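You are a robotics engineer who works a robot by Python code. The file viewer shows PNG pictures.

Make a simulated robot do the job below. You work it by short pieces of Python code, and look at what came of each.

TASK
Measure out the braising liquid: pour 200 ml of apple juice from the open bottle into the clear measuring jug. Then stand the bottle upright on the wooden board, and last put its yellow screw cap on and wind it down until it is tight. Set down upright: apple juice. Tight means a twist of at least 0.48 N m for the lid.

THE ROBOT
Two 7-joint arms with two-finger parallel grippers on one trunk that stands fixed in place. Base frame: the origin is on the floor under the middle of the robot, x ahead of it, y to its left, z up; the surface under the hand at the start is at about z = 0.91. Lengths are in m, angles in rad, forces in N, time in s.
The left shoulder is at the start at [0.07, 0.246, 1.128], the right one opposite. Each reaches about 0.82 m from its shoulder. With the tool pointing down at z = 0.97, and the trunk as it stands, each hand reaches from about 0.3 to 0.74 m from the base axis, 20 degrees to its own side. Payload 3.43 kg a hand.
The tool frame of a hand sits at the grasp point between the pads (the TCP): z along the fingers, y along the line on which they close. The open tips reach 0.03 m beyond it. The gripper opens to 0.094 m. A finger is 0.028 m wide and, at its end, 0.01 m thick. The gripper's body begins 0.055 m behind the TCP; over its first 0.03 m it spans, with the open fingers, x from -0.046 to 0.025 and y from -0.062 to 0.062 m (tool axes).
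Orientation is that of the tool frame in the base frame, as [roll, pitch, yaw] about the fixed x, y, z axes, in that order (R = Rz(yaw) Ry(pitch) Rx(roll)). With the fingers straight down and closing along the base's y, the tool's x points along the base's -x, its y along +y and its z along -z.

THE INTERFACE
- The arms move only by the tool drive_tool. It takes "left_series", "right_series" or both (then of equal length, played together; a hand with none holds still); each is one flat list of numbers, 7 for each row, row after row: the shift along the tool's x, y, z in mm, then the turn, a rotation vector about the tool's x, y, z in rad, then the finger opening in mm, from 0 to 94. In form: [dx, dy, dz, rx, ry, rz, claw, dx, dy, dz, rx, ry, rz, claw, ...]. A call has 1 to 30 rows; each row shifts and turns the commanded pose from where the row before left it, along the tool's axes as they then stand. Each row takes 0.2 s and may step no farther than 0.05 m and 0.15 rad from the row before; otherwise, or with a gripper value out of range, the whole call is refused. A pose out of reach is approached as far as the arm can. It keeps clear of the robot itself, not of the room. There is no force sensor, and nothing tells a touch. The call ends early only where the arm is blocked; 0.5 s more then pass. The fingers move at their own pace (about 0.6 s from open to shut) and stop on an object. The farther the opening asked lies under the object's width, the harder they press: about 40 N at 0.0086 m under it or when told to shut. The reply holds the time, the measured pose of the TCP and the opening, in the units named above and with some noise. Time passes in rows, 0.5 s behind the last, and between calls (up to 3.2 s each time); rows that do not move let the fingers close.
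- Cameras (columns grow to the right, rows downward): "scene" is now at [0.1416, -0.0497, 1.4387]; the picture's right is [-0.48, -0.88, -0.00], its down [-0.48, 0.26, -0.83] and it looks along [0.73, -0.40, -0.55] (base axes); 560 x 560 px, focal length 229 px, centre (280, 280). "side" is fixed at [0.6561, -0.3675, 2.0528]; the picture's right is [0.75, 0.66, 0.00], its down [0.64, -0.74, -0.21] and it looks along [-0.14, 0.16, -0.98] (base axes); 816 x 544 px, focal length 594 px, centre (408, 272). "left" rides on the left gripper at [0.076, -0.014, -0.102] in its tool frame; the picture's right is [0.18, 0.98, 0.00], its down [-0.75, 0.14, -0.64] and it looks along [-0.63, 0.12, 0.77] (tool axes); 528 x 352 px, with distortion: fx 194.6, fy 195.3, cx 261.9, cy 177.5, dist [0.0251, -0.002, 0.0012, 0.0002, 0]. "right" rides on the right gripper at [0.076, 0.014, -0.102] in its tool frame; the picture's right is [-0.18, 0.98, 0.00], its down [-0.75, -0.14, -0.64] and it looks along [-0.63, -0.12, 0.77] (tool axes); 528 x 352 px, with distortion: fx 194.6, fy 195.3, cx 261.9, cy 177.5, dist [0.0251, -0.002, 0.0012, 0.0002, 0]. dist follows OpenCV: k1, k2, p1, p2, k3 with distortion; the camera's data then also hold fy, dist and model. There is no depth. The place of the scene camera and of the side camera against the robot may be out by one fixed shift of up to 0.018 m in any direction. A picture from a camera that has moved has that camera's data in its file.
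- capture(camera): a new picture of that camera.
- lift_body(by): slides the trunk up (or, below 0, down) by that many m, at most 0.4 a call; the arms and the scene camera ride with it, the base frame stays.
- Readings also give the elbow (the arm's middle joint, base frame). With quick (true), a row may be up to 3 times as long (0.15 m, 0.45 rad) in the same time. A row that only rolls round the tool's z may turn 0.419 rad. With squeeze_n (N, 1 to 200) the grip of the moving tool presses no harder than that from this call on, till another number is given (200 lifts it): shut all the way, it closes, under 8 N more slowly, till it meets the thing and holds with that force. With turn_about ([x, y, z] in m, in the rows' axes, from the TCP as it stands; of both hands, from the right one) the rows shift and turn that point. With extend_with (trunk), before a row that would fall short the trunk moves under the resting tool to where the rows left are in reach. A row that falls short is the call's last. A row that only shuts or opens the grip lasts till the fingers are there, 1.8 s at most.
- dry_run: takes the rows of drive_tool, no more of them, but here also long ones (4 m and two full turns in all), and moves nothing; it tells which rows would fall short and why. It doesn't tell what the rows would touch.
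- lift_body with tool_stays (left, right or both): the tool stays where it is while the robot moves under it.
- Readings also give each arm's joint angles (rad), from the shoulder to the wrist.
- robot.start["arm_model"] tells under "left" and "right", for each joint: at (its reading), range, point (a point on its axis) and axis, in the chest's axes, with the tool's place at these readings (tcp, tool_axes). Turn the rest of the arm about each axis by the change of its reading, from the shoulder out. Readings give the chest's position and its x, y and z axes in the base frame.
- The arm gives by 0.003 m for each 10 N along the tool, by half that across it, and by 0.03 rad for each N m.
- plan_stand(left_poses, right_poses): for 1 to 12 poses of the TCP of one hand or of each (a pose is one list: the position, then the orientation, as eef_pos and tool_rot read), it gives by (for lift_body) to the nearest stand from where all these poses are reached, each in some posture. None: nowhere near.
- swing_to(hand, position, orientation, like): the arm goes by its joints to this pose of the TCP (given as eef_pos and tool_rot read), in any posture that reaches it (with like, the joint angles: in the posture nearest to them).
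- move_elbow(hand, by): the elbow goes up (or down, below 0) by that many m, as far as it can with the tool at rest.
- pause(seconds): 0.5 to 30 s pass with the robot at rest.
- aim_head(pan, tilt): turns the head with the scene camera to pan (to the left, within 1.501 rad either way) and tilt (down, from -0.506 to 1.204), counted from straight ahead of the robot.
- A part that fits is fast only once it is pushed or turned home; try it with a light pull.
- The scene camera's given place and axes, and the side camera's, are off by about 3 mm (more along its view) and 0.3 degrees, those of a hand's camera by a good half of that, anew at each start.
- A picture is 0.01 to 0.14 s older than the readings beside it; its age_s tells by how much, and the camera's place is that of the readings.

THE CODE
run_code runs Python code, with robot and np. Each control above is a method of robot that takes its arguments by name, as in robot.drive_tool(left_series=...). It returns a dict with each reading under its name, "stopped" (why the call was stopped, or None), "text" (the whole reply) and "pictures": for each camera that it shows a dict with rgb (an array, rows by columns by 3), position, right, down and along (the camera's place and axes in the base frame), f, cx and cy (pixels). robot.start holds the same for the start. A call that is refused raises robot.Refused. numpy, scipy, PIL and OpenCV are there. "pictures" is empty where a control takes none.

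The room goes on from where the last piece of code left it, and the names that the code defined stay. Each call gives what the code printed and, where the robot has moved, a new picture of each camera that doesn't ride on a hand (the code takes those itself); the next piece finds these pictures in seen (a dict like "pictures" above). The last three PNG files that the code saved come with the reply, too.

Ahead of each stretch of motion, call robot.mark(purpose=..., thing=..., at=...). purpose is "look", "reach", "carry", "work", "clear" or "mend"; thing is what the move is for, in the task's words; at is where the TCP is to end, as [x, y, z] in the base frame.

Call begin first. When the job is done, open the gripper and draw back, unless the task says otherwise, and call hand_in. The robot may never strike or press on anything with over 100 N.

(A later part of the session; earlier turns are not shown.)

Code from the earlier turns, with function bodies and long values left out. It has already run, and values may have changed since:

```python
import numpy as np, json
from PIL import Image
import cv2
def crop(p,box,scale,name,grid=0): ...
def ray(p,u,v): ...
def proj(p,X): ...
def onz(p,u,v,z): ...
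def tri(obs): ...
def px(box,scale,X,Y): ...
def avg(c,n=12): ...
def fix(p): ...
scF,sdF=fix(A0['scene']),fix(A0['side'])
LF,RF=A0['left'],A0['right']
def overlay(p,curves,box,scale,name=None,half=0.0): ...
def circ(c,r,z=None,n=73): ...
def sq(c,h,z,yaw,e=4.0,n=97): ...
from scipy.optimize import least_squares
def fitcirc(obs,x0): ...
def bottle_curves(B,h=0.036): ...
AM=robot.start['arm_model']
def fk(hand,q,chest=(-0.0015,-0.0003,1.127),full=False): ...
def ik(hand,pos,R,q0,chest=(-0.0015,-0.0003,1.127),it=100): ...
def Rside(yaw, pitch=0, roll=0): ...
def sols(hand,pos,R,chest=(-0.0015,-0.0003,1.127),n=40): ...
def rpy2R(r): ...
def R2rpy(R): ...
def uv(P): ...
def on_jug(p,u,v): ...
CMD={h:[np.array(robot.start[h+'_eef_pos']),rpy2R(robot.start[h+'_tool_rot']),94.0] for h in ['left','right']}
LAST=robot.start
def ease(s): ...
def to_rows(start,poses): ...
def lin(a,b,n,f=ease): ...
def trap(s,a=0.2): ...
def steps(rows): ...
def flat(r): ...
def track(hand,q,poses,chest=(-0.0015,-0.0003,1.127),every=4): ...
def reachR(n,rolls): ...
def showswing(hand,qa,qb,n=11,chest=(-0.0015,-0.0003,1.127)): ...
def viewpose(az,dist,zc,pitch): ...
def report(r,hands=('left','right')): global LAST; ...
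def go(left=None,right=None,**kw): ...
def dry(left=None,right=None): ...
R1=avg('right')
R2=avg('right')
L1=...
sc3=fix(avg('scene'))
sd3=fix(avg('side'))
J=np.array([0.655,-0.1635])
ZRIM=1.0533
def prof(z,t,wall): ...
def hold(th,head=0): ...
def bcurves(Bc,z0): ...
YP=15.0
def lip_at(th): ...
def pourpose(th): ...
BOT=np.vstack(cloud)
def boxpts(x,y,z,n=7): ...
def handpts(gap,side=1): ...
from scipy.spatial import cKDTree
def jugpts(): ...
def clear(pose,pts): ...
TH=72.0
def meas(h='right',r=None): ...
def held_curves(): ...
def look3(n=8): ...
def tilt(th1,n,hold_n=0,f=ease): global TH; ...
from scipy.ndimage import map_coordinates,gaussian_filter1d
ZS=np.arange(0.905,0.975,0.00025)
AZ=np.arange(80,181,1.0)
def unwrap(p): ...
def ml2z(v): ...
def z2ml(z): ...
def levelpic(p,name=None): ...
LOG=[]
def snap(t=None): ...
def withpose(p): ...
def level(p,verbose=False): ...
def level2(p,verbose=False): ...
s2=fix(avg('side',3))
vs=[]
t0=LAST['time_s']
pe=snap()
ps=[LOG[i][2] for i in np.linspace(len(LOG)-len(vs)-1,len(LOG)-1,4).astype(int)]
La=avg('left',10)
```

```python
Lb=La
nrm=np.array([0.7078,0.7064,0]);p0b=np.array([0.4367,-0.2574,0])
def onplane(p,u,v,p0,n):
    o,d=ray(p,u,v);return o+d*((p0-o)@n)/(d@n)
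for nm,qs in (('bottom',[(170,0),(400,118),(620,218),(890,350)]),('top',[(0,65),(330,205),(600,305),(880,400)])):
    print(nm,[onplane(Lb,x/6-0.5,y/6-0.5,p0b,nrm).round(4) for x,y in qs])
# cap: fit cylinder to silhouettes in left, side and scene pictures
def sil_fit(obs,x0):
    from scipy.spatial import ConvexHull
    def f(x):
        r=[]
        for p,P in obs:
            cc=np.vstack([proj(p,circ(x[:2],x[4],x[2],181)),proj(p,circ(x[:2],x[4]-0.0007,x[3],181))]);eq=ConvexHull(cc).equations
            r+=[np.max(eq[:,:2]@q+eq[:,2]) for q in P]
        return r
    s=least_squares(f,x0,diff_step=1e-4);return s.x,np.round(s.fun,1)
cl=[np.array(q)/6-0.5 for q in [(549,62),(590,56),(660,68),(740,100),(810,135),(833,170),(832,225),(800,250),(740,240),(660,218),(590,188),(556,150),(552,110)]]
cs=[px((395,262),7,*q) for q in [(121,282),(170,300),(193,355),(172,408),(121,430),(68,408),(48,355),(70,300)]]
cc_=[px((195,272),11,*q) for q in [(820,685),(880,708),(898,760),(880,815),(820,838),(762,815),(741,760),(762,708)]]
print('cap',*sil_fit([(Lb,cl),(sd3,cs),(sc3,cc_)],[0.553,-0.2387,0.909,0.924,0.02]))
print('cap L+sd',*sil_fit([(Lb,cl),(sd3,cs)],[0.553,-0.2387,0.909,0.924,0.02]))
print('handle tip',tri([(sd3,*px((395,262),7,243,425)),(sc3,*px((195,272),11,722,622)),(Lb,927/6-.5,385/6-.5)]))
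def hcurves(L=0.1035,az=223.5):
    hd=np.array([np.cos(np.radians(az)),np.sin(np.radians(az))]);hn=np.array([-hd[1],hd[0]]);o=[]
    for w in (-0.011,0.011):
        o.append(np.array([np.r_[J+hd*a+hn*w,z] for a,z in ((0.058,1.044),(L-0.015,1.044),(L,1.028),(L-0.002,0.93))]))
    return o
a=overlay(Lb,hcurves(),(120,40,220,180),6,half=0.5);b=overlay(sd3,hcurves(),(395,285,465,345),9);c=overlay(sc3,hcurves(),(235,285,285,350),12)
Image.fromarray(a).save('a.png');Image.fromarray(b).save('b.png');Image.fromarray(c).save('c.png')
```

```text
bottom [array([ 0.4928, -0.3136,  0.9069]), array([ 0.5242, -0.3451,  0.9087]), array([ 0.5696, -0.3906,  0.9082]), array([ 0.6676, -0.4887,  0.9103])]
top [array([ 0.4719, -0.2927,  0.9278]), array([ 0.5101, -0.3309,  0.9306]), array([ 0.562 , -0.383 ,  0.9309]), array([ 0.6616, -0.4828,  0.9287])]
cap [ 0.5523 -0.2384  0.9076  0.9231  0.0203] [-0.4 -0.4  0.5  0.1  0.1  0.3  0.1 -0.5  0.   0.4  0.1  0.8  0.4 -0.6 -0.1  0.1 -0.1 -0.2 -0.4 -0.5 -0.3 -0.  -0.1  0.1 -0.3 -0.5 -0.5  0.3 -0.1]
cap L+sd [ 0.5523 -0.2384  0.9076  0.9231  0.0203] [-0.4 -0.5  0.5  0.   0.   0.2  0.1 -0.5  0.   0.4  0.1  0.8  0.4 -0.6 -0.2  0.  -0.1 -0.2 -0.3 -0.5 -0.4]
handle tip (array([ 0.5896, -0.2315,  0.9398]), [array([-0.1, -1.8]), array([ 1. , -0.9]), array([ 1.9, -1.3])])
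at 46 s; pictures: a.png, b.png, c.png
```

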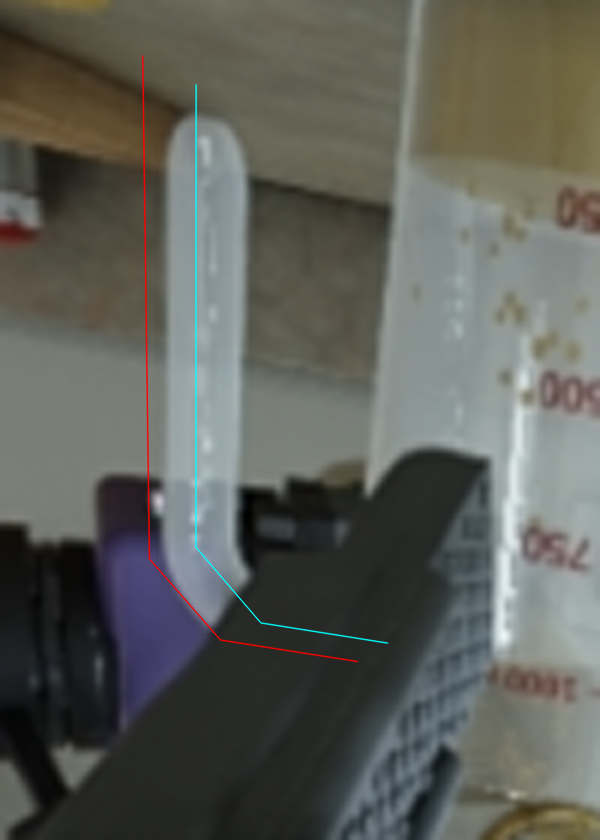

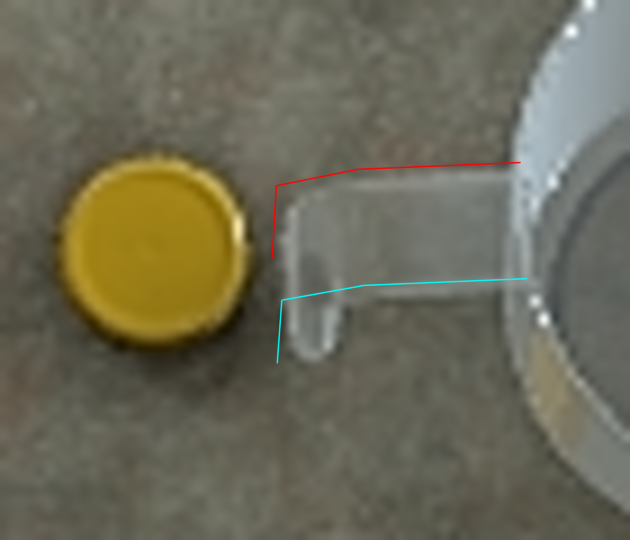

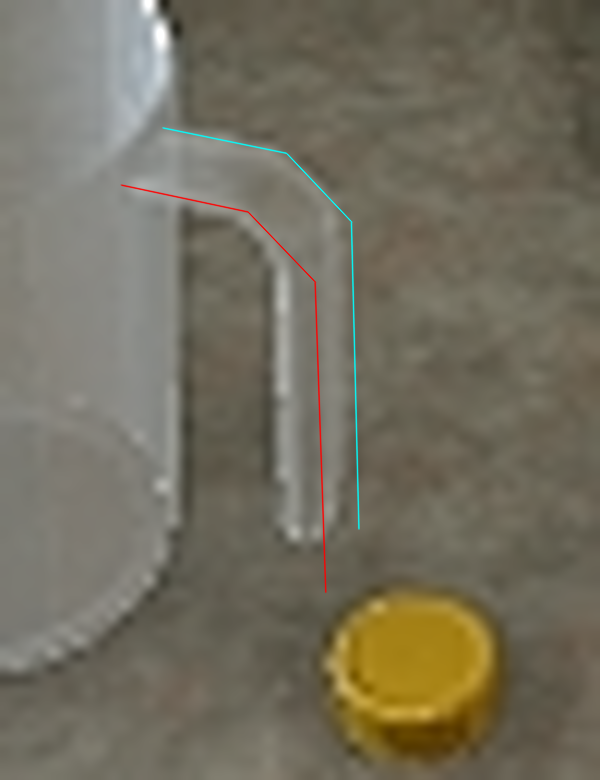

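```python
from scipy.ndimage import gaussian_filter
def uv2xy(u,v): return 0.4233+(u+v)*0.7071,-0.2301+(u-v)*0.7071
def warp(p,box,z,res=0.001):
    U,V=np.meshgrid(np.arange(box[0],box[1],res),np.arange(box[2],box[3],res));x,y=uv2xy(U,V)
    q=proj(p,np.stack([x.ravel(),y.ravel(),np.full(x.size,z)],1))
    if 'dist' not in p: q=q-0.5
    im=p['rgbf'].mean(2);w=map_coordinates(im,[q[:,1],q[:,0]],order=1,mode='nearest').reshape(U.shape)
    w=gaussian_filter(w,1.5)-gaussian_filter(w,8);w=w[8:-8,8:-8];return (w-w.mean())/w.std()
def sweep(p,q,box):
    zs=np.arange(0.895,0.945,0.0005);c=[(warp(p,box,z)*warp(q,box,z)).mean() for z in zs];i=int(np.argmax(c));return round(zs[i],4),round(c[i],2)
bb=(-0.13,-0.02,0.05,0.36);cb=(0.01,0.11,0.13,0.26)
for nm,p,q in (('sd-L0',sdF,LF),('sd-R0',sdF,RF),('L0-R0',LF,RF),('sd-sc',sdF,sc3)):
    print(nm,'board',sweep(p,q,bb),'counter',sweep(p,q,cb if 'R0' not in nm else (0.0,0.07,0.13,0.27)))
print('R1-sd board',sweep(R1,sdF,(-0.13,-0.02,0.31,0.385)),'counter',sweep(R1,sdF,(0.0,0.2,0.40,0.5)))
# far top edge of the board in the right camera's approach picture
for u,v in [(345,157.5),(400,157),(450,158)]: pass
crop(R1,(290,120,528,260),5,'a.png',10)
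print([onz(sdF,*q,0.93) for q in [(229,288),(360,280),(370,477),(265,484)]])
```

```text
sd-L0 board (np.float64(0.93), np.float64(0.67)) counter (np.float64(0.907), np.float64(0.81))
sd-R0 board (np.float64(0.924), np.float64(0.87)) counter (np.float64(0.9035), np.float64(0.5))
L0-R0 board (np.float64(0.93), np.float64(0.95)) counter (np.float64(0.9085), np.float64(0.56))
sd-sc board (np.float64(0.9285), np.float64(0.2)) counter (np.float64(0.907), np.float64(0.67))
R1-sd board (np.float64(0.932), np.float64(0.16)) counter (np.float64(0.9285), np.float64(0.13))
[array([ 0.2614, -0.4331,  0.93  ]), array([ 0.4382, -0.2582,  0.93  ]), array([ 0.6909, -0.5114,  0.93  ]), array([ 0.5586, -0.6425,  0.93  ])]
at 46 s; pictures: a.png
```

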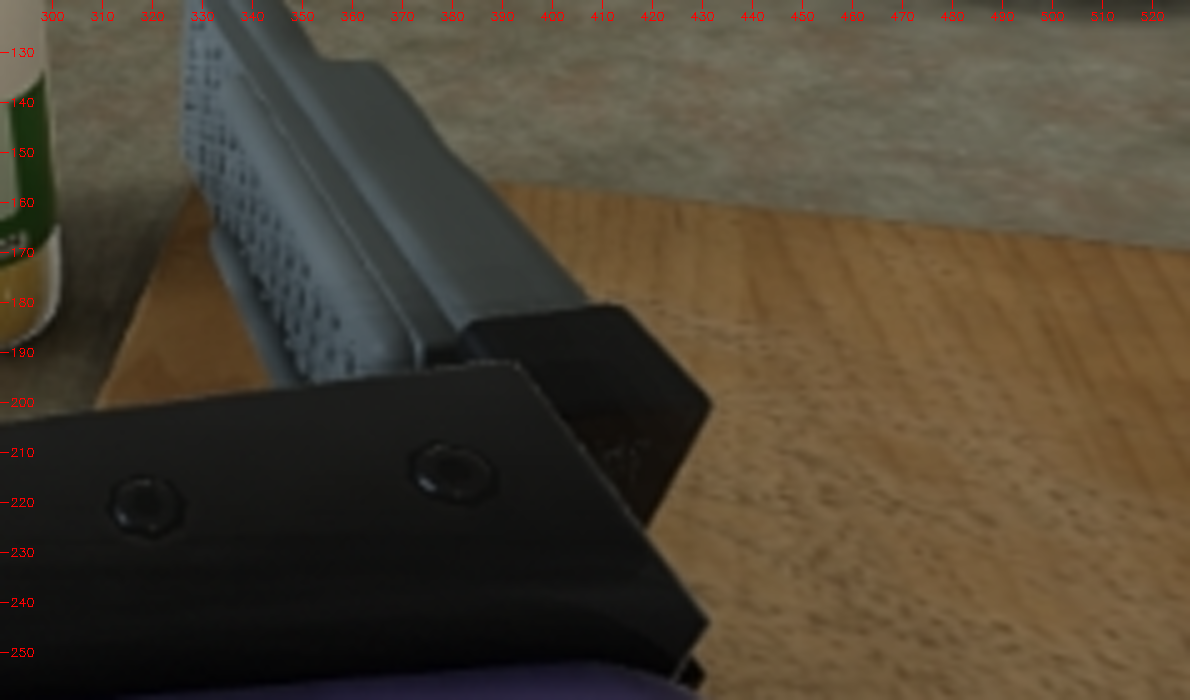

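```python
ZC=0.908;ZB=0.930;CAP=np.array([0.5524,-0.2385]);HC=0.0155
def jugpts():
    az=np.radians(224.3);hd=np.array([np.cos(az),np.sin(az)]);hn=np.array([-hd[1],hd[0]])
    o=[circ(J,0.0514+(z-0.909)/0.144*0.0085,z,200) for z in np.linspace(0.909,ZRIM,50)]
    for w in np.linspace(-0.0115,0.0115,9):
        o.append(np.array([np.r_[J+hd*a+hn*w,1.043] for a in np.linspace(0.058,0.101,20)]))
        o.append(np.array([np.r_[J+hd*np.interp(z,[0.935,1.03],[0.099,0.102])+hn*w,z] for z in np.linspace(0.935,1.043,60)]))
    return np.vstack(o)
JP=jugpts();JT=cKDTree(JP)
def boxes(gap,side=1):
    return [((-0.027,0.027),(-0.064,0.064),(-0.115,-0.055)),((-0.046,0),(-0.02,0.02),(-0.115,-0.055)),
      ((-0.014,0.014),(gap/2,gap/2+0.018),(-0.055,0.03)),((-0.014,0.014),(-gap/2-0.018,-gap/2),(-0.055,0.03)),
      ((0.02,0.096),(side*0.014-0.02,side*0.014+0.02),(-0.14,-0.09)),((-0.045,0.045),(-0.045,0.045),(-0.27,-0.115))]
def bdist(pose,W,bx):
    Q=(W-pose[0])@pose[1];o=[]
    for b in bx:
        b=np.array(b);o.append(np.linalg.norm(np.maximum(0,np.maximum(b[:,0]-Q,Q-b[:,1])),axis=1).min())
    return np.array(o)
def Rlean(az,th):
    # wrist (and the camera side, tool x) toward azimuth az, leaning th from straight down
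    return Rside(az-180,90-th,180)
def cappose(az,th,d=0.009,zlow=ZC+0.0015,c=CAP):
    R=Rlean(az,th);h=np.array([np.cos(np.radians(az)),np.sin(np.radians(az)),0])
    low=np.r_[c,zlow]+h*d*np.cos(np.radians(th));return [low-R@[0.014,0,0.03],R,60]
for th in (12,16,20,24,28):
    print(th,[ (az,(bdist(cappose(az,th,0.012),JP,boxes(0.06)).min()*1000).round(1)) for az in (170,180,190,200,210,224,240)])
print(cappose(200,22),bdist(cappose(200,22,0.012),JP,boxes(0.06)))
```

```text
12 [(170, np.float64(0.0)), (180, np.float64(0.0)), (190, np.float64(0.0)), (200, np.float64(0.0)), (210, np.float64(0.0)), (224, np.float64(0.0)), (240, np.float64(0.0))]
16 [(170, np.float64(0.0)), (180, np.float64(0.0)), (190, np.float64(1.3)), (200, np.float64(2.3)), (210, np.float64(2.7)), (224, np.float64(1.9)), (240, np.float64(0.0))]
20 [(170, np.float64(3.5)), (180, np.float64(6.0)), (190, np.float64(7.8)), (200, np.float64(8.9)), (210, np.float64(9.3)), (224, np.float64(8.4)), (240, np.float64(3.6))]
24 [(170, np.float64(10.2)), (180, np.float64(12.7)), (190, np.float64(14.5)), (200, np.float64(15.6)), (210, np.float64(16.0)), (224, np.float64(15.1)), (240, np.float64(8.7))]
28 [(170, np.float64(16.8)), (180, np.float64(19.5)), (190, np.float64(21.3)), (200, np.float64(22.4)), (210, np.float64(22.7)), (224, np.float64(17.1)), (240, np.float64(9.1))]
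[array([ 0.5462, -0.2408,  0.9426]), array([[-0.8713, -0.342 ,  0.352 ],
       [-0.3171,  0.9397,  0.1281],
       [-0.3746, -0.    , -0.9272]]), 60] [0.0301 0.0123 0.0301 0.0294 0.0863 0.042 ]
at 46 s; pictures: none, as the robot has not moved
```

```python
def carry_to_board(Pb,yaw,n=24):
    a=CMD['right'];end=np.r_[Pb,1.0295+0.012];P=[]
    for s in np.arange(1,n+1)/n:
        sr=ease(min(1,s/0.62));sh=ease(s);sz=ease(np.clip((s-0.35)/0.65,0,1))
        p=np.r_[a[0][:2]+(end[:2]-a[0][:2])*sh,a[0][2]+(end[2]-a[0][2])*sz]
        P.append([p,Rside(YP+(yaw-YP)*sh,0,-TH*(1-sr)),0])
    P+=lin(P[-1],[np.r_[Pb,1.0287],Rside(yaw),0],4)
    return P
for Pb,yaw in (([0.43,-0.40],20),([0.43,-0.40],28)):
    Pb=np.array(Pb);print('uv',uv(np.r_[Pb,0]))
    P=carry_to_board(Pb,yaw);print('clear',min(clear(p,BOT)[0] for p in P),min(clear(p,handpts(0.078))[0] for p in P),[round(clear(p,BOT)[1],3) for p in P[::3]])
    q=track('right',LAST['right_joint angles'],P,every=7)
    ad=Rside(yaw)[:,2];back=[P[-1][0]-0.06*ad+[0,0,0.09],Rside(yaw,20,-30),94]
    cp=cappose(205,20,0.012);pc=[cp[0]-0.10*cp[1][:,2],cp[1],60]
    mid=[np.array([0.42,-0.31,1.16]),Rside(25,55,-110),70]
    P2=lin(P[-1],back,5)+lin(back,mid,11,lambda s:s)+lin(mid,pc,10,lambda s:s)+lin(pc,cp,1)
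    print('to cap');q=track('right',q,P2,every=5)
    over=cappose(205,20,0.012,ZB+0.2335-0.012,Pb)
    print('to neck');q=track('right',q,lin(cp,over,8),every=8)
    print('cone');q=track('right',q,[cappose(205-a,20,0.012,ZB+0.2335-0.012,Pb) for a in range(10,181,10)],every=4)
    st=lambda az:[np.r_[Pb,ZB+0.2335+0.018],Rlean(az,0),60]
    print('straight back');q=track('right',q,[st(a) for a in range(30,400,20)],every=6)
    print('left');hold_=[np.r_[Pb,1.04],Rside(yaw-90,15,180),94]
    track('left',LAST['left_joint angles'],lin(CMD['left'],hold_,10),every=5)
    dry(right=P)
```

```text
15 -0.17  1.4 ]
cone
0 [ 2.89 -0.4  -0.89  1.9  -2.81  1.55  1.4 ] 0.0001 [ 0.15 -0.15  1.39]
2 [ 2.97 -0.4  -0.78  1.95 -2.85  1.37  1.9 ] 0.0128 [ 0.14 -0.15  1.39]
3 [ 2.97 -0.4  -0.76  1.96 -2.86  1.32  2.12] 0.0247 [ 0.14 -0.15  1.39]
4 [ 2.97 -0.4  -0.74  1.97 -2.86  1.29  2.34] 0.0352 [ 0.14 -0.15  1.39]
5 [ 2.97 -0.4  -0.73  1.96 -2.86  1.29  2.56] 0.0469 [ 0.14 -0.15  1.39]
6 [ 2.96 -0.4  -0.73  1.94 -2.86  1.3   2.76] 0.0614 [ 0.14 -0.15  1.39]
7 [ 2.92 -0.4  -0.75  1.91 -2.86  1.34  2.94] 0.0773 [ 0.15 -0.15  1.39]
8 [ 2.84 -0.4  -0.82  1.9  -2.86  1.4   3.  ] 0.0862 [ 0.17 -0.15  1.38]
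9 [ 2.71 -0.4  -0.94  1.9  -2.86  1.48  3.  ] 0.1063 [ 0.2  -0.16  1.37]
10 [ 2.53 -0.4  -1.13  1.91 -2.86  1.61  3.  ] 0.1448 [ 0.24 -0.16  1.35]
11 [ 1.5  -0.4  -2.37  1.78 -2.86  2.66  2.36] 0.0633 [ 0.34 -0.15  1.13]
12 [ 1.56 -0.4  -2.3   1.73 -2.86  2.61  2.59] 0.0713 [ 0.34 -0.15  1.14]
13 [ 1.63 -0.4  -2.2   1.69 -2.86  2.55  2.83] 0.0807 [ 0.34 -0.16  1.16]
14 [ 1.69 -0.4  -2.11  1.63 -2.86  2.55  3.  ] 0.0814 [ 0.34 -0.16  1.18]
15 [ 1.71 -0.4  -2.1   1.57 -2.86  2.66  3.  ] 0.0912 [ 0.34 -0.16  1.18]
16 [ 1.73 -0.4  -2.09  1.53 -2.86  2.75  3.  ] 0.1279 [ 0.34 -0.16  1.19]
17 [ 1.76 -0.4  -2.06  1.49 -2.86  2.82  3.  ] 0.1724 [ 0.34 -0.16  1.19]
straight back
0 [ 1.81 -0.4  -2.02  1.69 -2.86  2.83  3.  ] 0.0928 [ 0.33 -0.16  1.21]
1 [ 1.92 -0.4  -1.88  1.69 -2.86  2.62  3.  ] 0.0635 [ 0.33 -0.16  1.23]
2 [ 2.13 -0.4  -1.62  1.7  -2.86  2.33  3.  ] 0.0773 [ 0.3  -0.16  1.28]
3 [ 2.46 -0.4  -1.22  1.68 -2.86  2.02  3.  ] 0.0602 [ 0.25 -0.16  1.34]
4 [ 2.47 -0.4  -1.21  1.68 -2.86  2.01  2.67] 0.06 [ 0.25 -0.16  1.34]
5 [ 2.47 -0.4  -1.21  1.68 -2.86  2.01  2.32] 0.06 [ 0.25 -0.16  1.34]
6 [ 2.47 -0.4  -1.21  1.68 -2.86  2.01  1.97] 0.06 [ 0.25 -0.16  1.34]
7 [ 2.47 -0.4  -1.21  1.68 -2.86  2.01  1.62] 0.06 [ 0.25 -0.16  1.34]
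8 [ 2.47 -0.4  -1.21  1.68 -2.86  2.01  1.27] 0.06 [ 0.25 -0.16  1.34]
9 [ 2.47 -0.4  -1.21  1.68 -2.86  2.01  0.92] 0.06 [ 0.25 -0.16  1.34]
10 [ 2.47 -0.4  -1.21  1.68 -2.86  2.01  0.57] 0.06 [ 0.25 -0.16  1.34]
11 [ 2.47 -0.4  -1.21  1.68 -2.86  2.01  0.22] 0.06 [ 0.25 -0.16  1.34]
12 [ 2.47 -0.4  -1.21  1.68 -2.86  2.01 -0.12] 0.06 [ 0.25 -0.16  1.34]
13 [ 2.47 -0.4  -1.21  1.68 -2.86  2.01 -0.47] 0.06 [ 0.25 -0.16  1.34]
14 [ 2.47 -0.4  -1.21  1.68 -2.86  2.01 -0.82] 0.06 [ 0.25 -0.16  1.34]
15 [ 2.47 -0.4  -1.21  1.68 -2.86  2.01 -1.17] 0.06 [ 0.25 -0.16  1.34]
16 [ 2.47 -0.4  -1.21  1.68 -2.86  2.01 -1.52] 0.06 [ 0.25 -0.16  1.34]
17 [ 2.47 -0.4  -1.21  1.68 -2.86  2.01 -1.87] 0.06 [ 0.25 -0.16  1.34]
18 [ 2.47 -0.4  -1.21  1.68 -2.86  2.01 -2.22] 0.06 [ 0.25 -0.16  1.34]
left
0 [ 2.5  -0.16  0.31  1.92 -0.92  0.83  0.11] 0.0 [0.26 0.19 1.34]
5 [ 2.39 -0.4   0.74  1.59 -0.55  0.57 -0.11] 0.0001 [0.26 0.11 1.3 ]
7 [ 2.03 -0.4   1.05  1.29 -0.15  0.35 -0.83] 0.0074 [0.31 0.11 1.23]
8 [ 1.86 -0.4   1.19  1.17  0.14  0.3  -1.32] 0.0273 [0.32 0.11 1.19]
9 [ 1.74 -0.4   1.29  1.12  0.32  0.31 -1.67] 0.0306 [0.32 0.11 1.16]
right 28 (np.float64(17.6), np.float64(0.134))
every row is in reach
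uv [[-0.1154  0.1249  0.    ]]
clear 0.01795072549383408 0.03746998769840376 [np.float64(1.015), np.float64(0.998), np.float64(0.978), np.float64(0.97), np.float64(0.968), np.float64(0.961), np.float64(0.95), np.float64(0.943), np.float64(0.94), np.float64(0.929)]
0 [ 2.36 -0.01 -0.32  1.7  -0.9   1.26  2.02] 0.0 [ 0.29 -0.25  1.31]
7 [ 2.54  0.22 -0.3   1.92 -1.16  1.34  2.57] 0.0 [ 0.25 -0.32  1.34]
13 [ 2.76  0.45 -0.49  2.15 -1.54  1.43  3.  ] 0.0045 [ 0.19 -0.39  1.35]
14 [ 2.77  0.45 -0.54  2.18 -1.6   1.48  3.  ] 0.004 [ 0.18 -0.39  1.35]
21 [ 2.88  0.55 -0.8   2.26 -1.95  1.63  2.93] 0.0 [ 0.15 -0.42  1.35]
27 [ 2.86  0.6  -0.81  2.25 -1.98  1.63  2.89] 0.0 [ 0.15 -0.43  1.34]
to cap
0 [ 2.89  0.54 -0.84  2.26 -2.    1.63  2.89] 0.0 [ 0.15 -0.41  1.35]
5 [ 2.97 -0.03 -1.06  2.3  -2.25  1.69  2.79] 0.0001 [ 0.13 -0.26  1.41]
10 [ 2.97 -0.32 -0.92  2.26 -2.35  1.62  2.55] 0.0001 [ 0.14 -0.18  1.4 ]
12 [ 2.97 -0.4  -0.85  2.25 -2.38  1.57  2.47] 0.0155 [ 0.14 -0.15  1.39]
13 [ 2.97 -0.4  -0.8   2.24 -2.4   1.51  2.46] 0.0383 [ 0.14 -0.15  1.39]
14 [ 2.97 -0.4  -0.73  2.24 -2.42  1.46  2.45] 0.063 [ 0.14 -0.15  1.39]
15 [ 2.97 -0.4  -0.66  2.24 -2.46  1.4   2.45] 0.0899 [ 0.14 -0.15  1.39]
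16 [ 2.97 -0.4  -0.62  2.22 -2.44  1.35  2.36] 0.074 [ 0.14 -0.15  1.39]
17 [ 2.97 -0.4  -0.58  2.19 -2.44  1.31  2.28] 0.0575 [ 0.14 -0.15  1.39]
18 [ 2.97 -0.4  -0.54  2.17 -2.43  1.26  2.2 ] 0.0406 [ 0.14 -0.15  1.39]
19 [ 2.97 -0.4  -0.5   2.14 -2.43  1.22  2.12] 0.0235 [ 0.14 -0.15  1.39]
20 [ 2.97 -0.4  -0.47  2.11 -2.43  1.17  2.04] 0.0062 [ 0.14 -0.15  1.39]
25 [ 2.79 -0.35 -0.32  1.96 -2.49  0.96  1.71] 0.0 [ 0.19 -0.15  1.38]
26 [ 2.53 -0.29 -0.25  1.88 -2.29  0.72  1.68] 0.0 [ 0.25 -0.17  1.34]
to neck
0 [ 2.57 -0.29 -0.27  1.9  -2.31  0.74  1.67] 0.0 [ 0.24 -0.17  1.35]
7 [ 2.91 -0.33 -0.86  1.87 -2.86  1.58  1.25] 0.0001 [ 0.15 -0.17  1.4 ]
cone
0 [ 2.89 -0.4  -0.89  1.9  -2.81  1.55  1.4 ] 0.0001 [ 0.15 -0.15  1.39]
2 [ 2.97 -0.4  -0.78  1.95 -2.85  1.37  1.9 ] 0.0128 [ 0.14 -0.15  1.39]
3 [ 2.97 -0.4  -0.76  1.96 -2.86  1.32  2.12] 0.0247 [ 0.14 -0.15  1.39]
4 [ 2.97 -0.4  -0.74  1.97 -2.86  1.29  2.34] 0.0352 [ 0.14 -0.15  1.39]
5 [ 2.97 -0.4  -0.73  1.96 -2.86  1.29  2.56] 0.0469 [ 0.14 -0.15  1.39]
6 [ 2.96 -0.4  -0.73  1.94 -2.86  1.3   2.76] 0.0614 [ 0.14 -0.15  1.39]
7 [ 2.92 -0.4  -0.75  1.91 -2.86  1.34  2.94] 0.0773 [ 0.15 -0.15  1.39]
8 [ 2.84 -0.4  -0.82  1.9  -2.86  1.4   3.  ] 0.0862 [ 0.17 -0.15  1.38]
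9 [ 2.71 -0.4  -0.94  1.9  -2.86  1.48  3.  ] 0.1063 [ 0.2  -0.16  1.37]
10 [ 2.53 -0.4  -1.13  1.91 -2.86  1.61  3.  ] 0.1448 [ 0.24 -0.16  1.35]
11 [ 1.5  -0.4  -2.37  1.78 -2.86  2.66  2.36] 0.0633 [ 0.34 -0.15  1.13]
12 [ 1.56 -0.4  -2.3   1.73 -2.86  2.61  2.59] 0.0713 [ 0.34 -0.15  1.14]
13 [ 1.63 -0.4  -2.2   1.69 -2.86  2.55  2.83] 0.0807 [ 0.34 -0.16  1.16]
14 [ 1.69 -0.4  -2.11  1.63 -2.86  2.55  3.  ] 0.0814 [ 0.34 -0.16  1.18]
15 [ 1.71 -0.4  -2.1   1.57 -2.86  2.66  3.  ] 0.0912 [ 0.34 -0.16  1.18]
16 [ 1.73 -0.4  -2.09  1.53 -2.86  2.75  3.  ] 0.1279 [ 0.34 -0.16  1.19]
17 [ 1.76 -0.4  -2.06  1.49 -2.86  2.82  3.  ] 0.1724 [ 0.34 -0.16  1.19]
straight back
0 [ 1.81 -0.4  -2.02  1.69 -2.86  2.83  3.  ] 0.0928 [ 0.33 -0.16  1.21]
1 [ 1.92 -0.4  -1.88  1.69 -2.86  2.62  3.  ] 0.0635 [ 0.33 -0.16  1.23]
2 [ 2.13 -0.4  -1.62  1.7  -2.86  2.33  3.  ] 0.0773 [ 0.3  -0.16  1.28]
3 [ 2.46 -0.4  -1.22  1.68 -2.86  2.02  3.  ] 0.0602 [ 0.25 -0.16  1.34]
4 [ 2.47 -0.4  -1.21  1.68 -2.86  2.01  2.67] 0.06 [ 0.25 -0.16  1.34]
5 [ 2.47 -0.4  -1.21  1.68 -2.86  2.01  2.32] 0.06 [ 0.25 -0.16  1.34]
6 [ 2.47 -0.4  -1.21  1.68 -2.86  2.01  1.97] 0.06 [ 0.25 -0.16  1.34]
7 [ 2.47 -0.4  -1.21  1.68 -2.86  2.01  1.62] 0.06 [ 0.25 -0.16  1.34]
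8 [ 2.47 -0.4  -1.21  1.68 -2.86  2.01  1.27] 0.06 [ 0.25 -0.16  1.34]
9 [ 2.47 -0.4  -1.21  1.68 -2.86  2.01  0.92] 0.06 [ 0.25 -0.16  1.34]
10 [ 2.47 -0.4  -1.21  1.68 -2.86  2.01  0.57] 0.06 [ 0.25 -0.16  1.34]
11 [ 2.47 -0.4  -1.21  1.68 -2.86  2.01  0.22] 0.06 [ 0.25 -0.16  1.34]
12 [ 2.47 -0.4  -1.21  1.68 -2.86  2.01 -0.12] 0.06 [ 0.25 -0.16  1.34]
13 [ 2.47 -0.4  -1.21  1.68 -2.86  2.01 -0.47] 0.06 [ 0.25 -0.16  1.34]
14 [ 2.47 -0.4  -1.21  1.68 -2.86  2.01 -0.82] 0.06 [ 0.25 -0.16  1.34]
15 [ 2.47 -0.4  -1.21  1.68 -2.86  2.01 -1.17] 0.06 [ 0.25 -0.16  1.34]
16 [ 2.47 -0.4  -1.21  1.68 -2.86  2.01 -1.52] 0.06 [ 0.25 -0.16  1.34]
17 [ 2.47 -0.4  -1.21  1.68 -2.86  2.01 -1.87] 0.06 [ 0.25 -0.16  1.34]
18 [ 2.47 -0.4  -1.21  1.68 -2.86  2.01 -2.22] 0.06 [ 0.25 -0.16  1.34]
left
0 [ 2.51 -0.16  0.31  1.92 -0.91  0.83  0.11] 0.0 [0.26 0.19 1.34]
5 [ 2.39 -0.4   0.79  1.61 -0.29  0.59 -0.34] 0.0001 [0.26 0.11 1.3 ]
7 [ 1.97 -0.4   1.13  1.31  0.14  0.52 -1.26] 0.0032 [0.31 0.11 1.21]
8 [ 1.71 -0.4   1.34  1.19  0.24  0.56 -1.75] 0.018 [0.32 0.11 1.15]
9 [ 1.56 -0.4   1.46  1.14  0.24  0.6  -2.  ] 0.0308 [0.32 0.11 1.12]
right 28 (np.float64(17.6), np.float64(0.134))
every row is in reach
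at 46 s; pictures: scene, side
```

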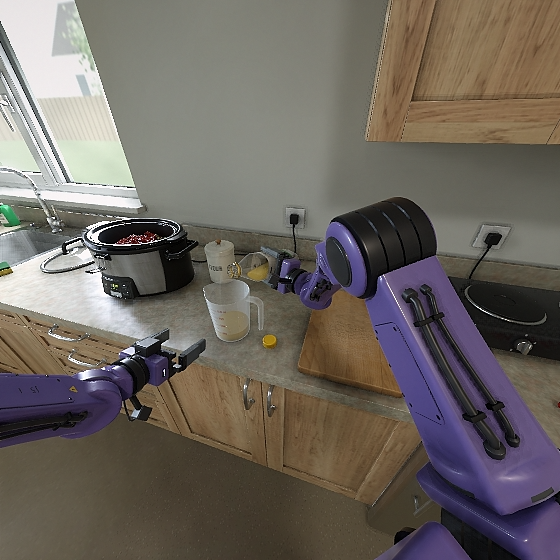

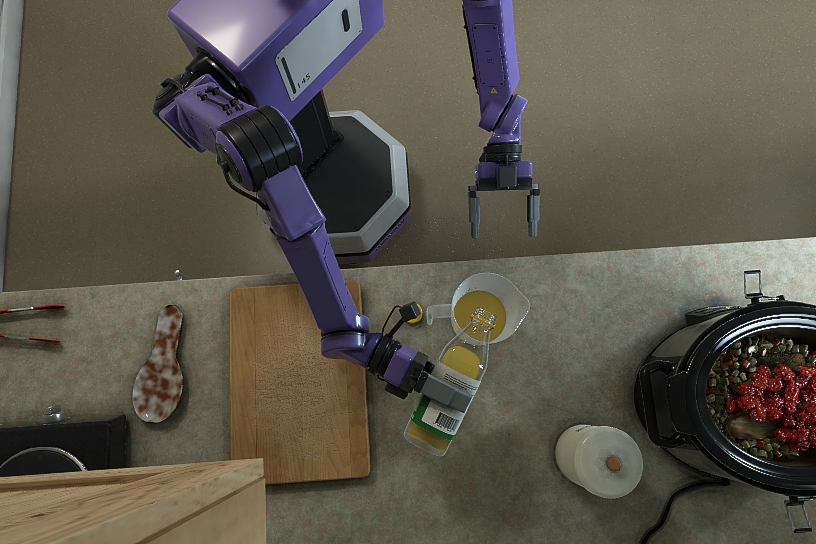

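```python
Pb=np.array([0.435,-0.355]);CH=np.array([0.0005,0,1.128])
def family(hand,pose,ch,sign,n=50):
    S=[s for s in sols(hand,pose[0],pose[1],ch,n) if s[0][5]*sign>0]
    S.sort(key=lambda s:s[0][1]);last=-9
    for q,el in S:
        if q[1]-last>0.18: print('   ',q.round(2),el.round(2));last=q[1]
for dz in (0,):
    ch=CH+[0,0,dz]
    for yaw in (5,20):
        print('place',yaw);family('right',[np.r_[Pb,1.029],Rside(yaw)],ch,1)
    print('cap');family('right',cappose(192,21,0.012),ch,-1)
    print('neck lean');family('right',cappose(192,21,0.012,1.152,Pb),ch,-1)
    print('neck lean 100');family('right',cappose(100,21,0.012,1.152,Pb),ch,-1)
    print('neck straight');family('right',[np.r_[Pb,1.18],Rlean(180,0)],ch,-1)
    for yaw in (-85,-70):
        for pit in (10,):
            print('left',yaw,pit);R=Rside(yaw,pit,180);family('left',[np.r_[Pb,1.05]-0.005*R[:,2],R],ch,1,25)
```

```text
place 5
place 20
    [ 0.07 -0.31 -2.3   2.44  0.61  1.73 -1.44] [ 0.11 -0.18  0.85]
    [-0.3   0.08 -2.45  2.44  1.04  1.16 -1.07] [ 0.01 -0.29  0.85]
    [ 2.97  0.65 -0.73  2.44 -1.67  1.44  2.72] [ 0.13 -0.44  1.34]
    [ 0.81  2.08  1.78  2.44 -1.71  0.67  2.82] [-0.01 -0.51  1.21]
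    [ 2.    2.26  0.89  2.44  2.7   0.09 -1.6 ] [-0.07 -0.48  1.04]
    [-0.25  2.57  2.44  2.44 -1.67  1.55  2.71] [ 0.15 -0.42  1.35]
cap
    [ 2.54 -0.4  -0.27  1.93  1.33 -0.67 -0.93] [ 0.25 -0.14  1.33]
    [ 2.6   0.11  0.04  1.93  0.01 -0.37 -0.09] [ 0.24 -0.28  1.36]
    [ 2.54  0.49  0.28  1.93 -0.89 -0.6   0.69] [ 0.24 -0.38  1.33]
    [ 0.73  0.79  2.57  1.93 -1.49 -2.1   1.19] [ 0.23 -0.44  0.99]
    [ 2.08  0.99  0.95  1.93 -1.29 -1.2   1.05] [ 0.24 -0.47  1.2 ]
    [-1.15  2.13 -2.08  1.93 -1.31 -1.26  1.06] [ 0.24 -0.48  1.19]
    [-0.77  2.35 -2.57  1.93 -1.17 -0.92  0.94] [ 0.24 -0.44  1.26]
neck lean
    [ 1.35  1.3   2.57  1.99 -0.39 -2.62  1.53] [ 0.17 -0.52  1.13]
    [-1.15  1.74 -1.29  1.98 -0.5  -2.32  1.28] [ 0.14 -0.53  1.17]
neck lean 100
    [ 2.73  0.98  0.88  1.85 -0.29 -2.5   3.  ] [ 0.16 -0.47  1.29]
    [-0.67  2.08 -1.94  1.85 -0.08 -2.86 -2.93] [ 0.18 -0.49  1.25]
    [-0.19  2.31 -2.57  1.85 -0.36 -2.19  2.72] [ 0.13 -0.45  1.33]
neck straight
    [ 2.86 -0.4  -0.69  1.73  1.03 -1.74 -0.16] [ 0.17 -0.15  1.38]
    [ 2.16  1.19  1.56  1.73  0.06 -2.86  1.93] [ 0.18 -0.5   1.2 ]
    [-0.98  1.96 -1.58  1.73  0.06 -2.86  1.93] [ 0.18 -0.5   1.2 ]
left -85 10
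    [ 2.08 -0.4   0.91  1.26 -1.45  0.5   0.38] [0.3  0.11 1.24]
    [ 1.61 -0.2   1.4   1.26  2.86  0.04  1.92] [0.35 0.16 1.13]
left -70 10
    [ 0.77 -0.38  2.12  1.39  0.27  0.76  3.  ] [0.26 0.11 0.95]
    [ 1.4  -0.2   1.59  1.39  0.21  0.47 -2.17] [0.34 0.16 1.08]
at 46 s; pictures: none, as the robot has not moved
```

```python
for dz in (0.12,):
    ch=CH+[0,0,dz]
    for yaw in (5,20):
        print('place',yaw);family('right',[np.r_[Pb,1.029],Rside(yaw)],ch,1)
    print('cap');family('right',cappose(192,21,0.012),ch,-1)
    print('neck lean');family('right',cappose(192,21,0.012,1.152,Pb),ch,-1,80)
    print('neck lean 100');family('right',cappose(100,21,0.012,1.152,Pb),ch,-1,80)
    print('neck straight');family('right',[np.r_[Pb,1.18],Rlean(180,0)],ch,-1,80)
    for yaw in (-85,-70):
        for pit in (15,):
            print('left',yaw,pit);R=Rside(yaw,pit,180);family('left',[np.r_[Pb,1.05]-0.005*R[:,2],R],ch,1,25)
```

```text
place 5
    [-0.35 -0.4  -2.52  2.32  1.    1.   -1.54] [-0.   -0.15  0.98]
    [ 1.89 -0.11 -0.48  2.32 -1.32  2.73  2.39] [ 0.35 -0.23  1.31]
    [ 2.12  0.43 -0.34  2.32 -1.48  2.3   2.22] [ 0.31 -0.37  1.36]
    [ 0.86  1.72  1.4   2.32 -1.53  1.12  2.15] [ 0.06 -0.54  1.25]
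place 20
    [-0.11 -0.4  -2.29  2.21  0.86  1.56 -1.77] [ 0.06 -0.15  0.97]
    [-0.31 -0.2  -2.45  2.21  1.12  1.26 -1.61] [ 0.   -0.21  0.97]
    [ 1.91  0.07 -0.56  2.21 -1.9   2.86  2.12] [ 0.35 -0.28  1.32]
    [ 2.08  0.36 -0.47  2.21 -1.78  2.36  2.3 ] [ 0.32 -0.36  1.35]
    [ 2.41  0.92 -0.45  2.21 -1.77  1.64  2.44] [ 0.2  -0.48  1.35]
    [ 0.81  1.77  1.48  2.21 -1.89  0.91  2.62] [ 0.05 -0.54  1.27]
    [ 2.13  2.21  0.45  2.21 -2.56  0.33 -3.  ] [-0.05 -0.49  1.14]
    [ 2.29  2.45  0.43  2.21  2.7   0.29 -2.09] [-0.07 -0.44  1.09]
cap
    [ 2.2  -0.4  -0.3   1.84  1.75 -0.54 -1.36] [ 0.3  -0.14  1.38]
    [ 2.26 -0.12 -0.1   1.84  1.38 -0.25 -1.36] [ 0.31 -0.21  1.41]
    [ 2.26  0.24  0.13  1.84 -1.03 -0.16  0.73] [ 0.31 -0.31  1.4 ]
    [ 2.11  0.65  0.47  1.84 -1.5  -0.6   1.09] [ 0.29 -0.41  1.35]
    [ 0.66  0.89  2.31  1.84 -1.79 -1.61  1.01] [ 0.21 -0.46  1.1 ]
    [-1.15  2.34 -2.47  1.84 -1.56 -0.78  1.1 ] [ 0.28 -0.44  1.31]
neck lean
    [ 2.92 -0.4  -0.62  2.21  1.23 -1.06 -1.03] [ 0.16 -0.15  1.51]
    [-0.18  1.5  -2.57  2.21 -0.9  -1.95  1.04] [ 0.09 -0.54  1.24]
neck lean 100
    [ 2.94 -0.4  -0.31  2.07  0.4  -0.98  1.36] [ 0.15 -0.14  1.51]
    [ 2.7   1.05  0.64  2.07 -0.71 -2.06  2.84] [ 0.16 -0.49  1.38]
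    [ 1.89  1.23  1.56  2.07 -0.52 -2.66 -3.  ] [ 0.19 -0.51  1.29]
    [-0.71  1.97 -2.18  2.07 -0.67 -2.29  3.  ] [ 0.17 -0.5   1.34]
neck straight
    [ 2.74 -0.4  -0.61  1.96  0.98 -1.34 -0.4 ] [ 0.2  -0.15  1.49]
    [ 2.9  -0.11 -0.38  1.96  0.55 -1.19 -0.15] [ 0.17 -0.22  1.52]
    [ 2.97  0.99  0.27  1.96 -0.5  -1.7   0.99] [ 0.13 -0.48  1.41]
    [ 1.06  1.22  2.52  1.96 -0.26 -2.86  1.96] [ 0.18 -0.51  1.21]
    [-1.15  1.8  -1.68  1.96 -0.53 -2.29  1.46] [ 0.16 -0.52  1.28]
left -85 15
    [ 0.79 -0.31  2.03  1.12  1.07  0.62  2.31] [0.27 0.13 1.07]
left -70 15
    [ 0.66 -0.33  2.02  1.26  0.33  0.58  2.98] [0.24 0.13 1.05]
at 46 s; pictures: none, as the robot has not moved
```

```python
def fkq(hand,q,ch):
    m=AM[hand];R=np.eye(3);t=np.zeros(3);P=np.zeros((7,3));Ax=np.zeros((7,3))
    for i in range(7):
        p=PT[hand][i];K=KK[hand][i];a=q[i]-m['at'][i]
        P[i]=R@p+t+ch;Ax[i]=R@AX[hand][i]
        Ri=np.eye(3)+np.sin(a)*K+(1-np.cos(a))*KK2[hand][i]
        t=R@(p-Ri@p)+t;R=R@Ri
    return R@np.array(m['tcp'])+t+ch,R@np.array(m['tool_axes']).T,P,Ax
PT={h:np.array(AM[h]['point']) for h in AM};AX={h:np.array(AM[h]['axis'])/np.linalg.norm(AM[h]['axis'],axis=1)[:,None] for h in AM}
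KK={h:[np.array([[0,-a[2],a[1]],[a[2],0,-a[0]],[-a[1],a[0],0]]) for a in AX[h]] for h in AM};KK2={h:[k@k for k in KK[h]] for h in AM}
RG=np.array(AM['right']['range'])
def newton(hand,q,pose,ch,it=40):
    q=q.copy()
    for k in range(it):
        p,R,P,Ax=fkq(hand,q,ch);E=pose[1]@R.T
        w=cv2.Rodrigues(E)[0].ravel();e=np.r_[pose[0]-p,0.25*w]
        Jm=np.vstack([np.cross(Ax,p-P).T,0.25*Ax.T])
        if np.linalg.norm(e)<2e-4: return q,Jm,True,P
        dq=Jm.T@np.linalg.solve(Jm@Jm.T+2e-5*np.eye(6),e);q+=dq*min(1,0.4/np.abs(dq).max())
    return q,Jm,False,P
def manifold(hand,pose,ch,seed,n=45,st=0.1):
    q,Jm,ok,P=newton(hand,np.array(seed,float),pose,ch,150)
    if not ok: return []
    out=[(q,P[3])]
    for sg in (1,-1):
        qq=q.copy();v=np.linalg.svd(Jm)[2][-1]*sg;o=[]
        for i in range(n):
            qq,J2,ok,P=newton(hand,qq+st*v,pose,ch,8)
            if not ok: break
            v2=np.linalg.svd(J2)[2][-1];v=v2*np.sign(v2@v);o.append((qq,P[3]))
        out=out+o if sg>0 else o[::-1]+out
    return out
def margin(q,skip7=False):
    m=np.minimum(q-RG[:,0],RG[:,1]-q);return m[:6].min() if skip7 else m.min()
def best(hand,pose,ch,seed,skip7=False):
    M=manifold(hand,pose,ch,seed)
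    if not M: return 'none'
    ms=np.array([margin(q,skip7) for q,e in M]);i=ms.argmax()
    return f'm={ms[i]:.2f} n={np.sum(ms>0.02)} q={M[i][0].round(2)} el={M[i][1].round(2)}'
for dz in (0,0.06):
  ch=CH+[0,0,dz]
  for Pb in (np.array([0.455,-0.365]),):
    print('== dz',dz,Pb,uv(np.r_[Pb,0]))
    for yaw in (10,20,30): print('place',yaw,best('right',[np.r_[Pb,1.029],Rside(yaw)],ch,[2.5,0.9,-0.3,2.3,-1.6,1.5,2.5]))
    print('cap',best('right',cappose(192,21,0.012),ch,[2.54,0.49,0.28,1.93,-0.89,-0.6,0.69]))
    for az in (120,160,192,230,270,310): print('lean',az,best('right',cappose(az,21,0.012,1.152+0.02,Pb),ch,[2.6,0.8,0.6,1.9,-0.5,-2.0,1.0-np.radians(az-192)]))
    print('straight',best('right',[np.r_[Pb,1.18],Rlean(180,0)],ch,[2.6,0.8,0.6,1.9,-0.5,-2.0,1.0]))
    for yaw in (-80,-70,-60):
        R=Rside(yaw,5,180);print('left',yaw,best('left',[np.r_[Pb,1.055]-0.008*R[:,2],R],ch,[1.9,-0.3,1.1,1.3,-0.3,0.4,-0.8]))
```

```text
== dz 0 [ 0.455 -0.365] [[-0.073   0.1178  0.    ]]
place 10 m=0.05 n=18 q=[ 2.2  -0.32 -0.73  2.46 -1.29  2.44  2.88] el=[ 0.31 -0.17  1.28]
place 20 m=0.15 n=20 q=[ 2.16 -0.23 -0.81  2.37 -1.71  2.7   2.64] el=[ 0.32 -0.2   1.27]
place 30 m=0.25 n=20 q=[ 2.26 -0.03 -0.79  2.26 -1.99  2.6   2.55] el=[ 0.31 -0.26  1.3 ]
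cap m=0.59 n=66 q=[ 2.36  0.8   0.58  1.93 -1.17 -0.93  0.95] el=[ 0.24 -0.44  1.26]
lean 120 m=0.34 n=14 q=[ 2.61  1.06  1.08  1.81 -0.39 -2.52  2.64] el=[ 0.17 -0.49  1.26]
lean 160 m=0.50 n=21 q=[ 2.47  1.26  1.33  1.9  -0.54 -2.36  1.83] el=[ 0.15 -0.51  1.22]
lean 192 m=0.60 n=27 q=[ 2.37  1.34  1.45  1.86 -0.51 -2.25  1.17] el=[ 0.14 -0.52  1.19]
lean 230 m=0.59 n=33 q=[ 2.38  1.32  1.39  1.71 -0.31 -2.25  0.45] el=[ 0.14 -0.52  1.2 ]
lean 270 m=0.44 n=43 q=[ 2.48  1.18  1.15  1.48  0.02 -2.42 -0.2 ] el=[ 0.16 -0.5   1.23]
lean 310 m=0.30 n=41 q=[ 2.67  0.88  0.67  1.3   0.37 -2.56 -0.96] el=[ 0.18 -0.46  1.29]
straight m=0.41 n=24 q=[ 2.55  1.1   1.04  1.64 -0.18 -2.45  1.45] el=[ 0.17 -0.49  1.25]
left -80 m=0.19 n=44 q=[ 1.42 -0.21  1.56  1.21  0.93  0.07 -2.68] el=[0.34 0.16 1.09]
left -70 m=0.18 n=31 q=[ 1.4  -0.22  1.56  1.3  -0.01  0.36 -1.89] el=[0.34 0.15 1.08]
left -60 m=0.13 n=22 q=[ 1.38 -0.27  1.57  1.33 -0.18  0.65 -1.89] el=[0.34 0.14 1.08]
== dz 0.06 [ 0.455 -0.365] [[-0.073   0.1178  0.    ]]
place 10 m=0.15 n=25 q=[ 2.03 -0.21 -0.64  2.36 -1.32  2.59  2.66] el=[ 0.34 -0.2   1.29]
place 20 m=0.24 n=23 q=[ 2.11 -0.   -0.65  2.27 -1.71  2.59  2.47] el=[ 0.33 -0.26  1.32]
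place 30 m=0.34 n=23 q=[ 2.18  0.18 -0.65  2.17 -1.94  2.45  2.48] el=[ 0.31 -0.31  1.33]
cap m=0.61 n=72 q=[ 2.34  0.58  0.37  1.9  -1.23 -0.59  0.92] el=[ 0.27 -0.4   1.34]
lean 120 m=0.40 n=19 q=[ 2.52  1.16  1.08  1.95 -0.58 -2.38  2.6 ] el=[ 0.16 -0.5   1.29]
lean 160 m=0.47 n=28 q=[ 2.44  1.36  1.23  2.04 -0.73 -2.18  1.75] el=[ 0.14 -0.52  1.25]
lean 192 m=0.51 n=26 q=[ 2.4   1.45  1.28  2.   -0.68 -2.06  1.06] el=[ 0.12 -0.53  1.23]
lean 230 m=0.67 n=34 q=[ 2.27  1.43  1.38  1.84 -0.47 -2.08  0.33] el=[ 0.13 -0.53  1.23]
lean 270 m=0.60 n=48 q=[ 2.36  1.29  1.19  1.63 -0.17 -2.26 -0.31] el=[ 0.15 -0.52  1.26]
lean 310 m=0.42 n=50 q=[ 2.5   1.05  0.86  1.45  0.11 -2.44 -0.96] el=[ 0.18 -0.49  1.31]
straight m=0.53 n=34 q=[ 2.38  1.21  1.13  1.77 -0.38 -2.33  1.41] el=[ 0.17 -0.51  1.27]
left -80 m=0.17 n=48 q=[ 1.25 -0.23  1.57  1.15 -1.52 -0.04 -0.36] el=[0.33 0.15 1.1 ]
left -70 m=0.17 n=30 q=[ 1.24 -0.23  1.55  1.24 -0.25  0.3  -1.78] el=[0.33 0.15 1.1 ]
left -60 m=0.13 n=22 q=[ 1.18 -0.27  1.57  1.27 -0.37  0.59 -1.87] el=[0.32 0.14 1.09]
at 46 s; pictures: none, as the robot has not moved
```

```python
Pb=np.array([0.455,-0.365]);YB=25.0
P=carry_to_board(Pb,YB,22)
print('clear',min(clear(p,BOT)[0] for p in P),min(clear(p,handpts(0.078))[0] for p in P),[round(clear(p,BOT)[1],3) for p in P[::3]])
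track('right',LAST['right_joint angles'],P,every=7)
if dry(right=P):
    robot.mark(purpose='carry',thing='apple juice bottle onto the wooden board',at=flat(P[-1][0]))
    r=go(right=P)
    l,s1,s2=avg('left',6),fix(avg('scene',6)),fix(avg('side',6));R3=avg('right',6)
    Image.fromarray(np.hstack([R2['rgb'],R3['rgb']])).save('a.png')
    overlay(s2,held_curves(),(270,270,440,420),6,'c.png')
    Image.fromarray(overlay(l,held_curves(),(0,0,300,220),4,half=0.5)[::-1,::-1]).save('b.png')
```

```text
clear 0.01807545166131985 0.03225667356566654 [np.float64(1.015), np.float64(0.995), np.float64(0.975), np.float64(0.969), np.float64(0.967), np.float64(0.956), np.float64(0.946), np.float64(0.942), np.float64(0.931)]
0 [ 2.36 -0.01 -0.32  1.7  -0.9   1.26  2.02] 0.0 [ 0.29 -0.25  1.31]
7 [ 2.56  0.24 -0.28  1.95 -1.14  1.31  2.63] 0.0 [ 0.25 -0.32  1.34]
14 [ 2.77  0.45 -0.49  2.23 -1.52  1.46  2.95] 0.0 [ 0.18 -0.38  1.36]
21 [ 2.85  0.52 -0.67  2.33 -1.75  1.56  2.87] 0.0 [ 0.16 -0.41  1.35]
25 [ 2.82  0.56 -0.66  2.31 -1.76  1.56  2.83] 0.0 [ 0.17 -0.42  1.34]
right 26 (np.float64(17.0), np.float64(0.146))
every row is in reach
t 51.2 stopped None chest [0.0007, 0.001, 1.1281]
right [ 0.4548 -0.3653  1.029 ] err mm [-0.2 -0.3  0.3] rot(tool) [-0.0019 -0.0037 -0.0007] gap 0.0779 q [ 2.64  0.36 -0.66  2.32 -1.76  1.85  2.77] el [0.2177, -0.3666, 1.3508]
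at 51 s; pictures: scene, side, a.png, c.png, b.png
```

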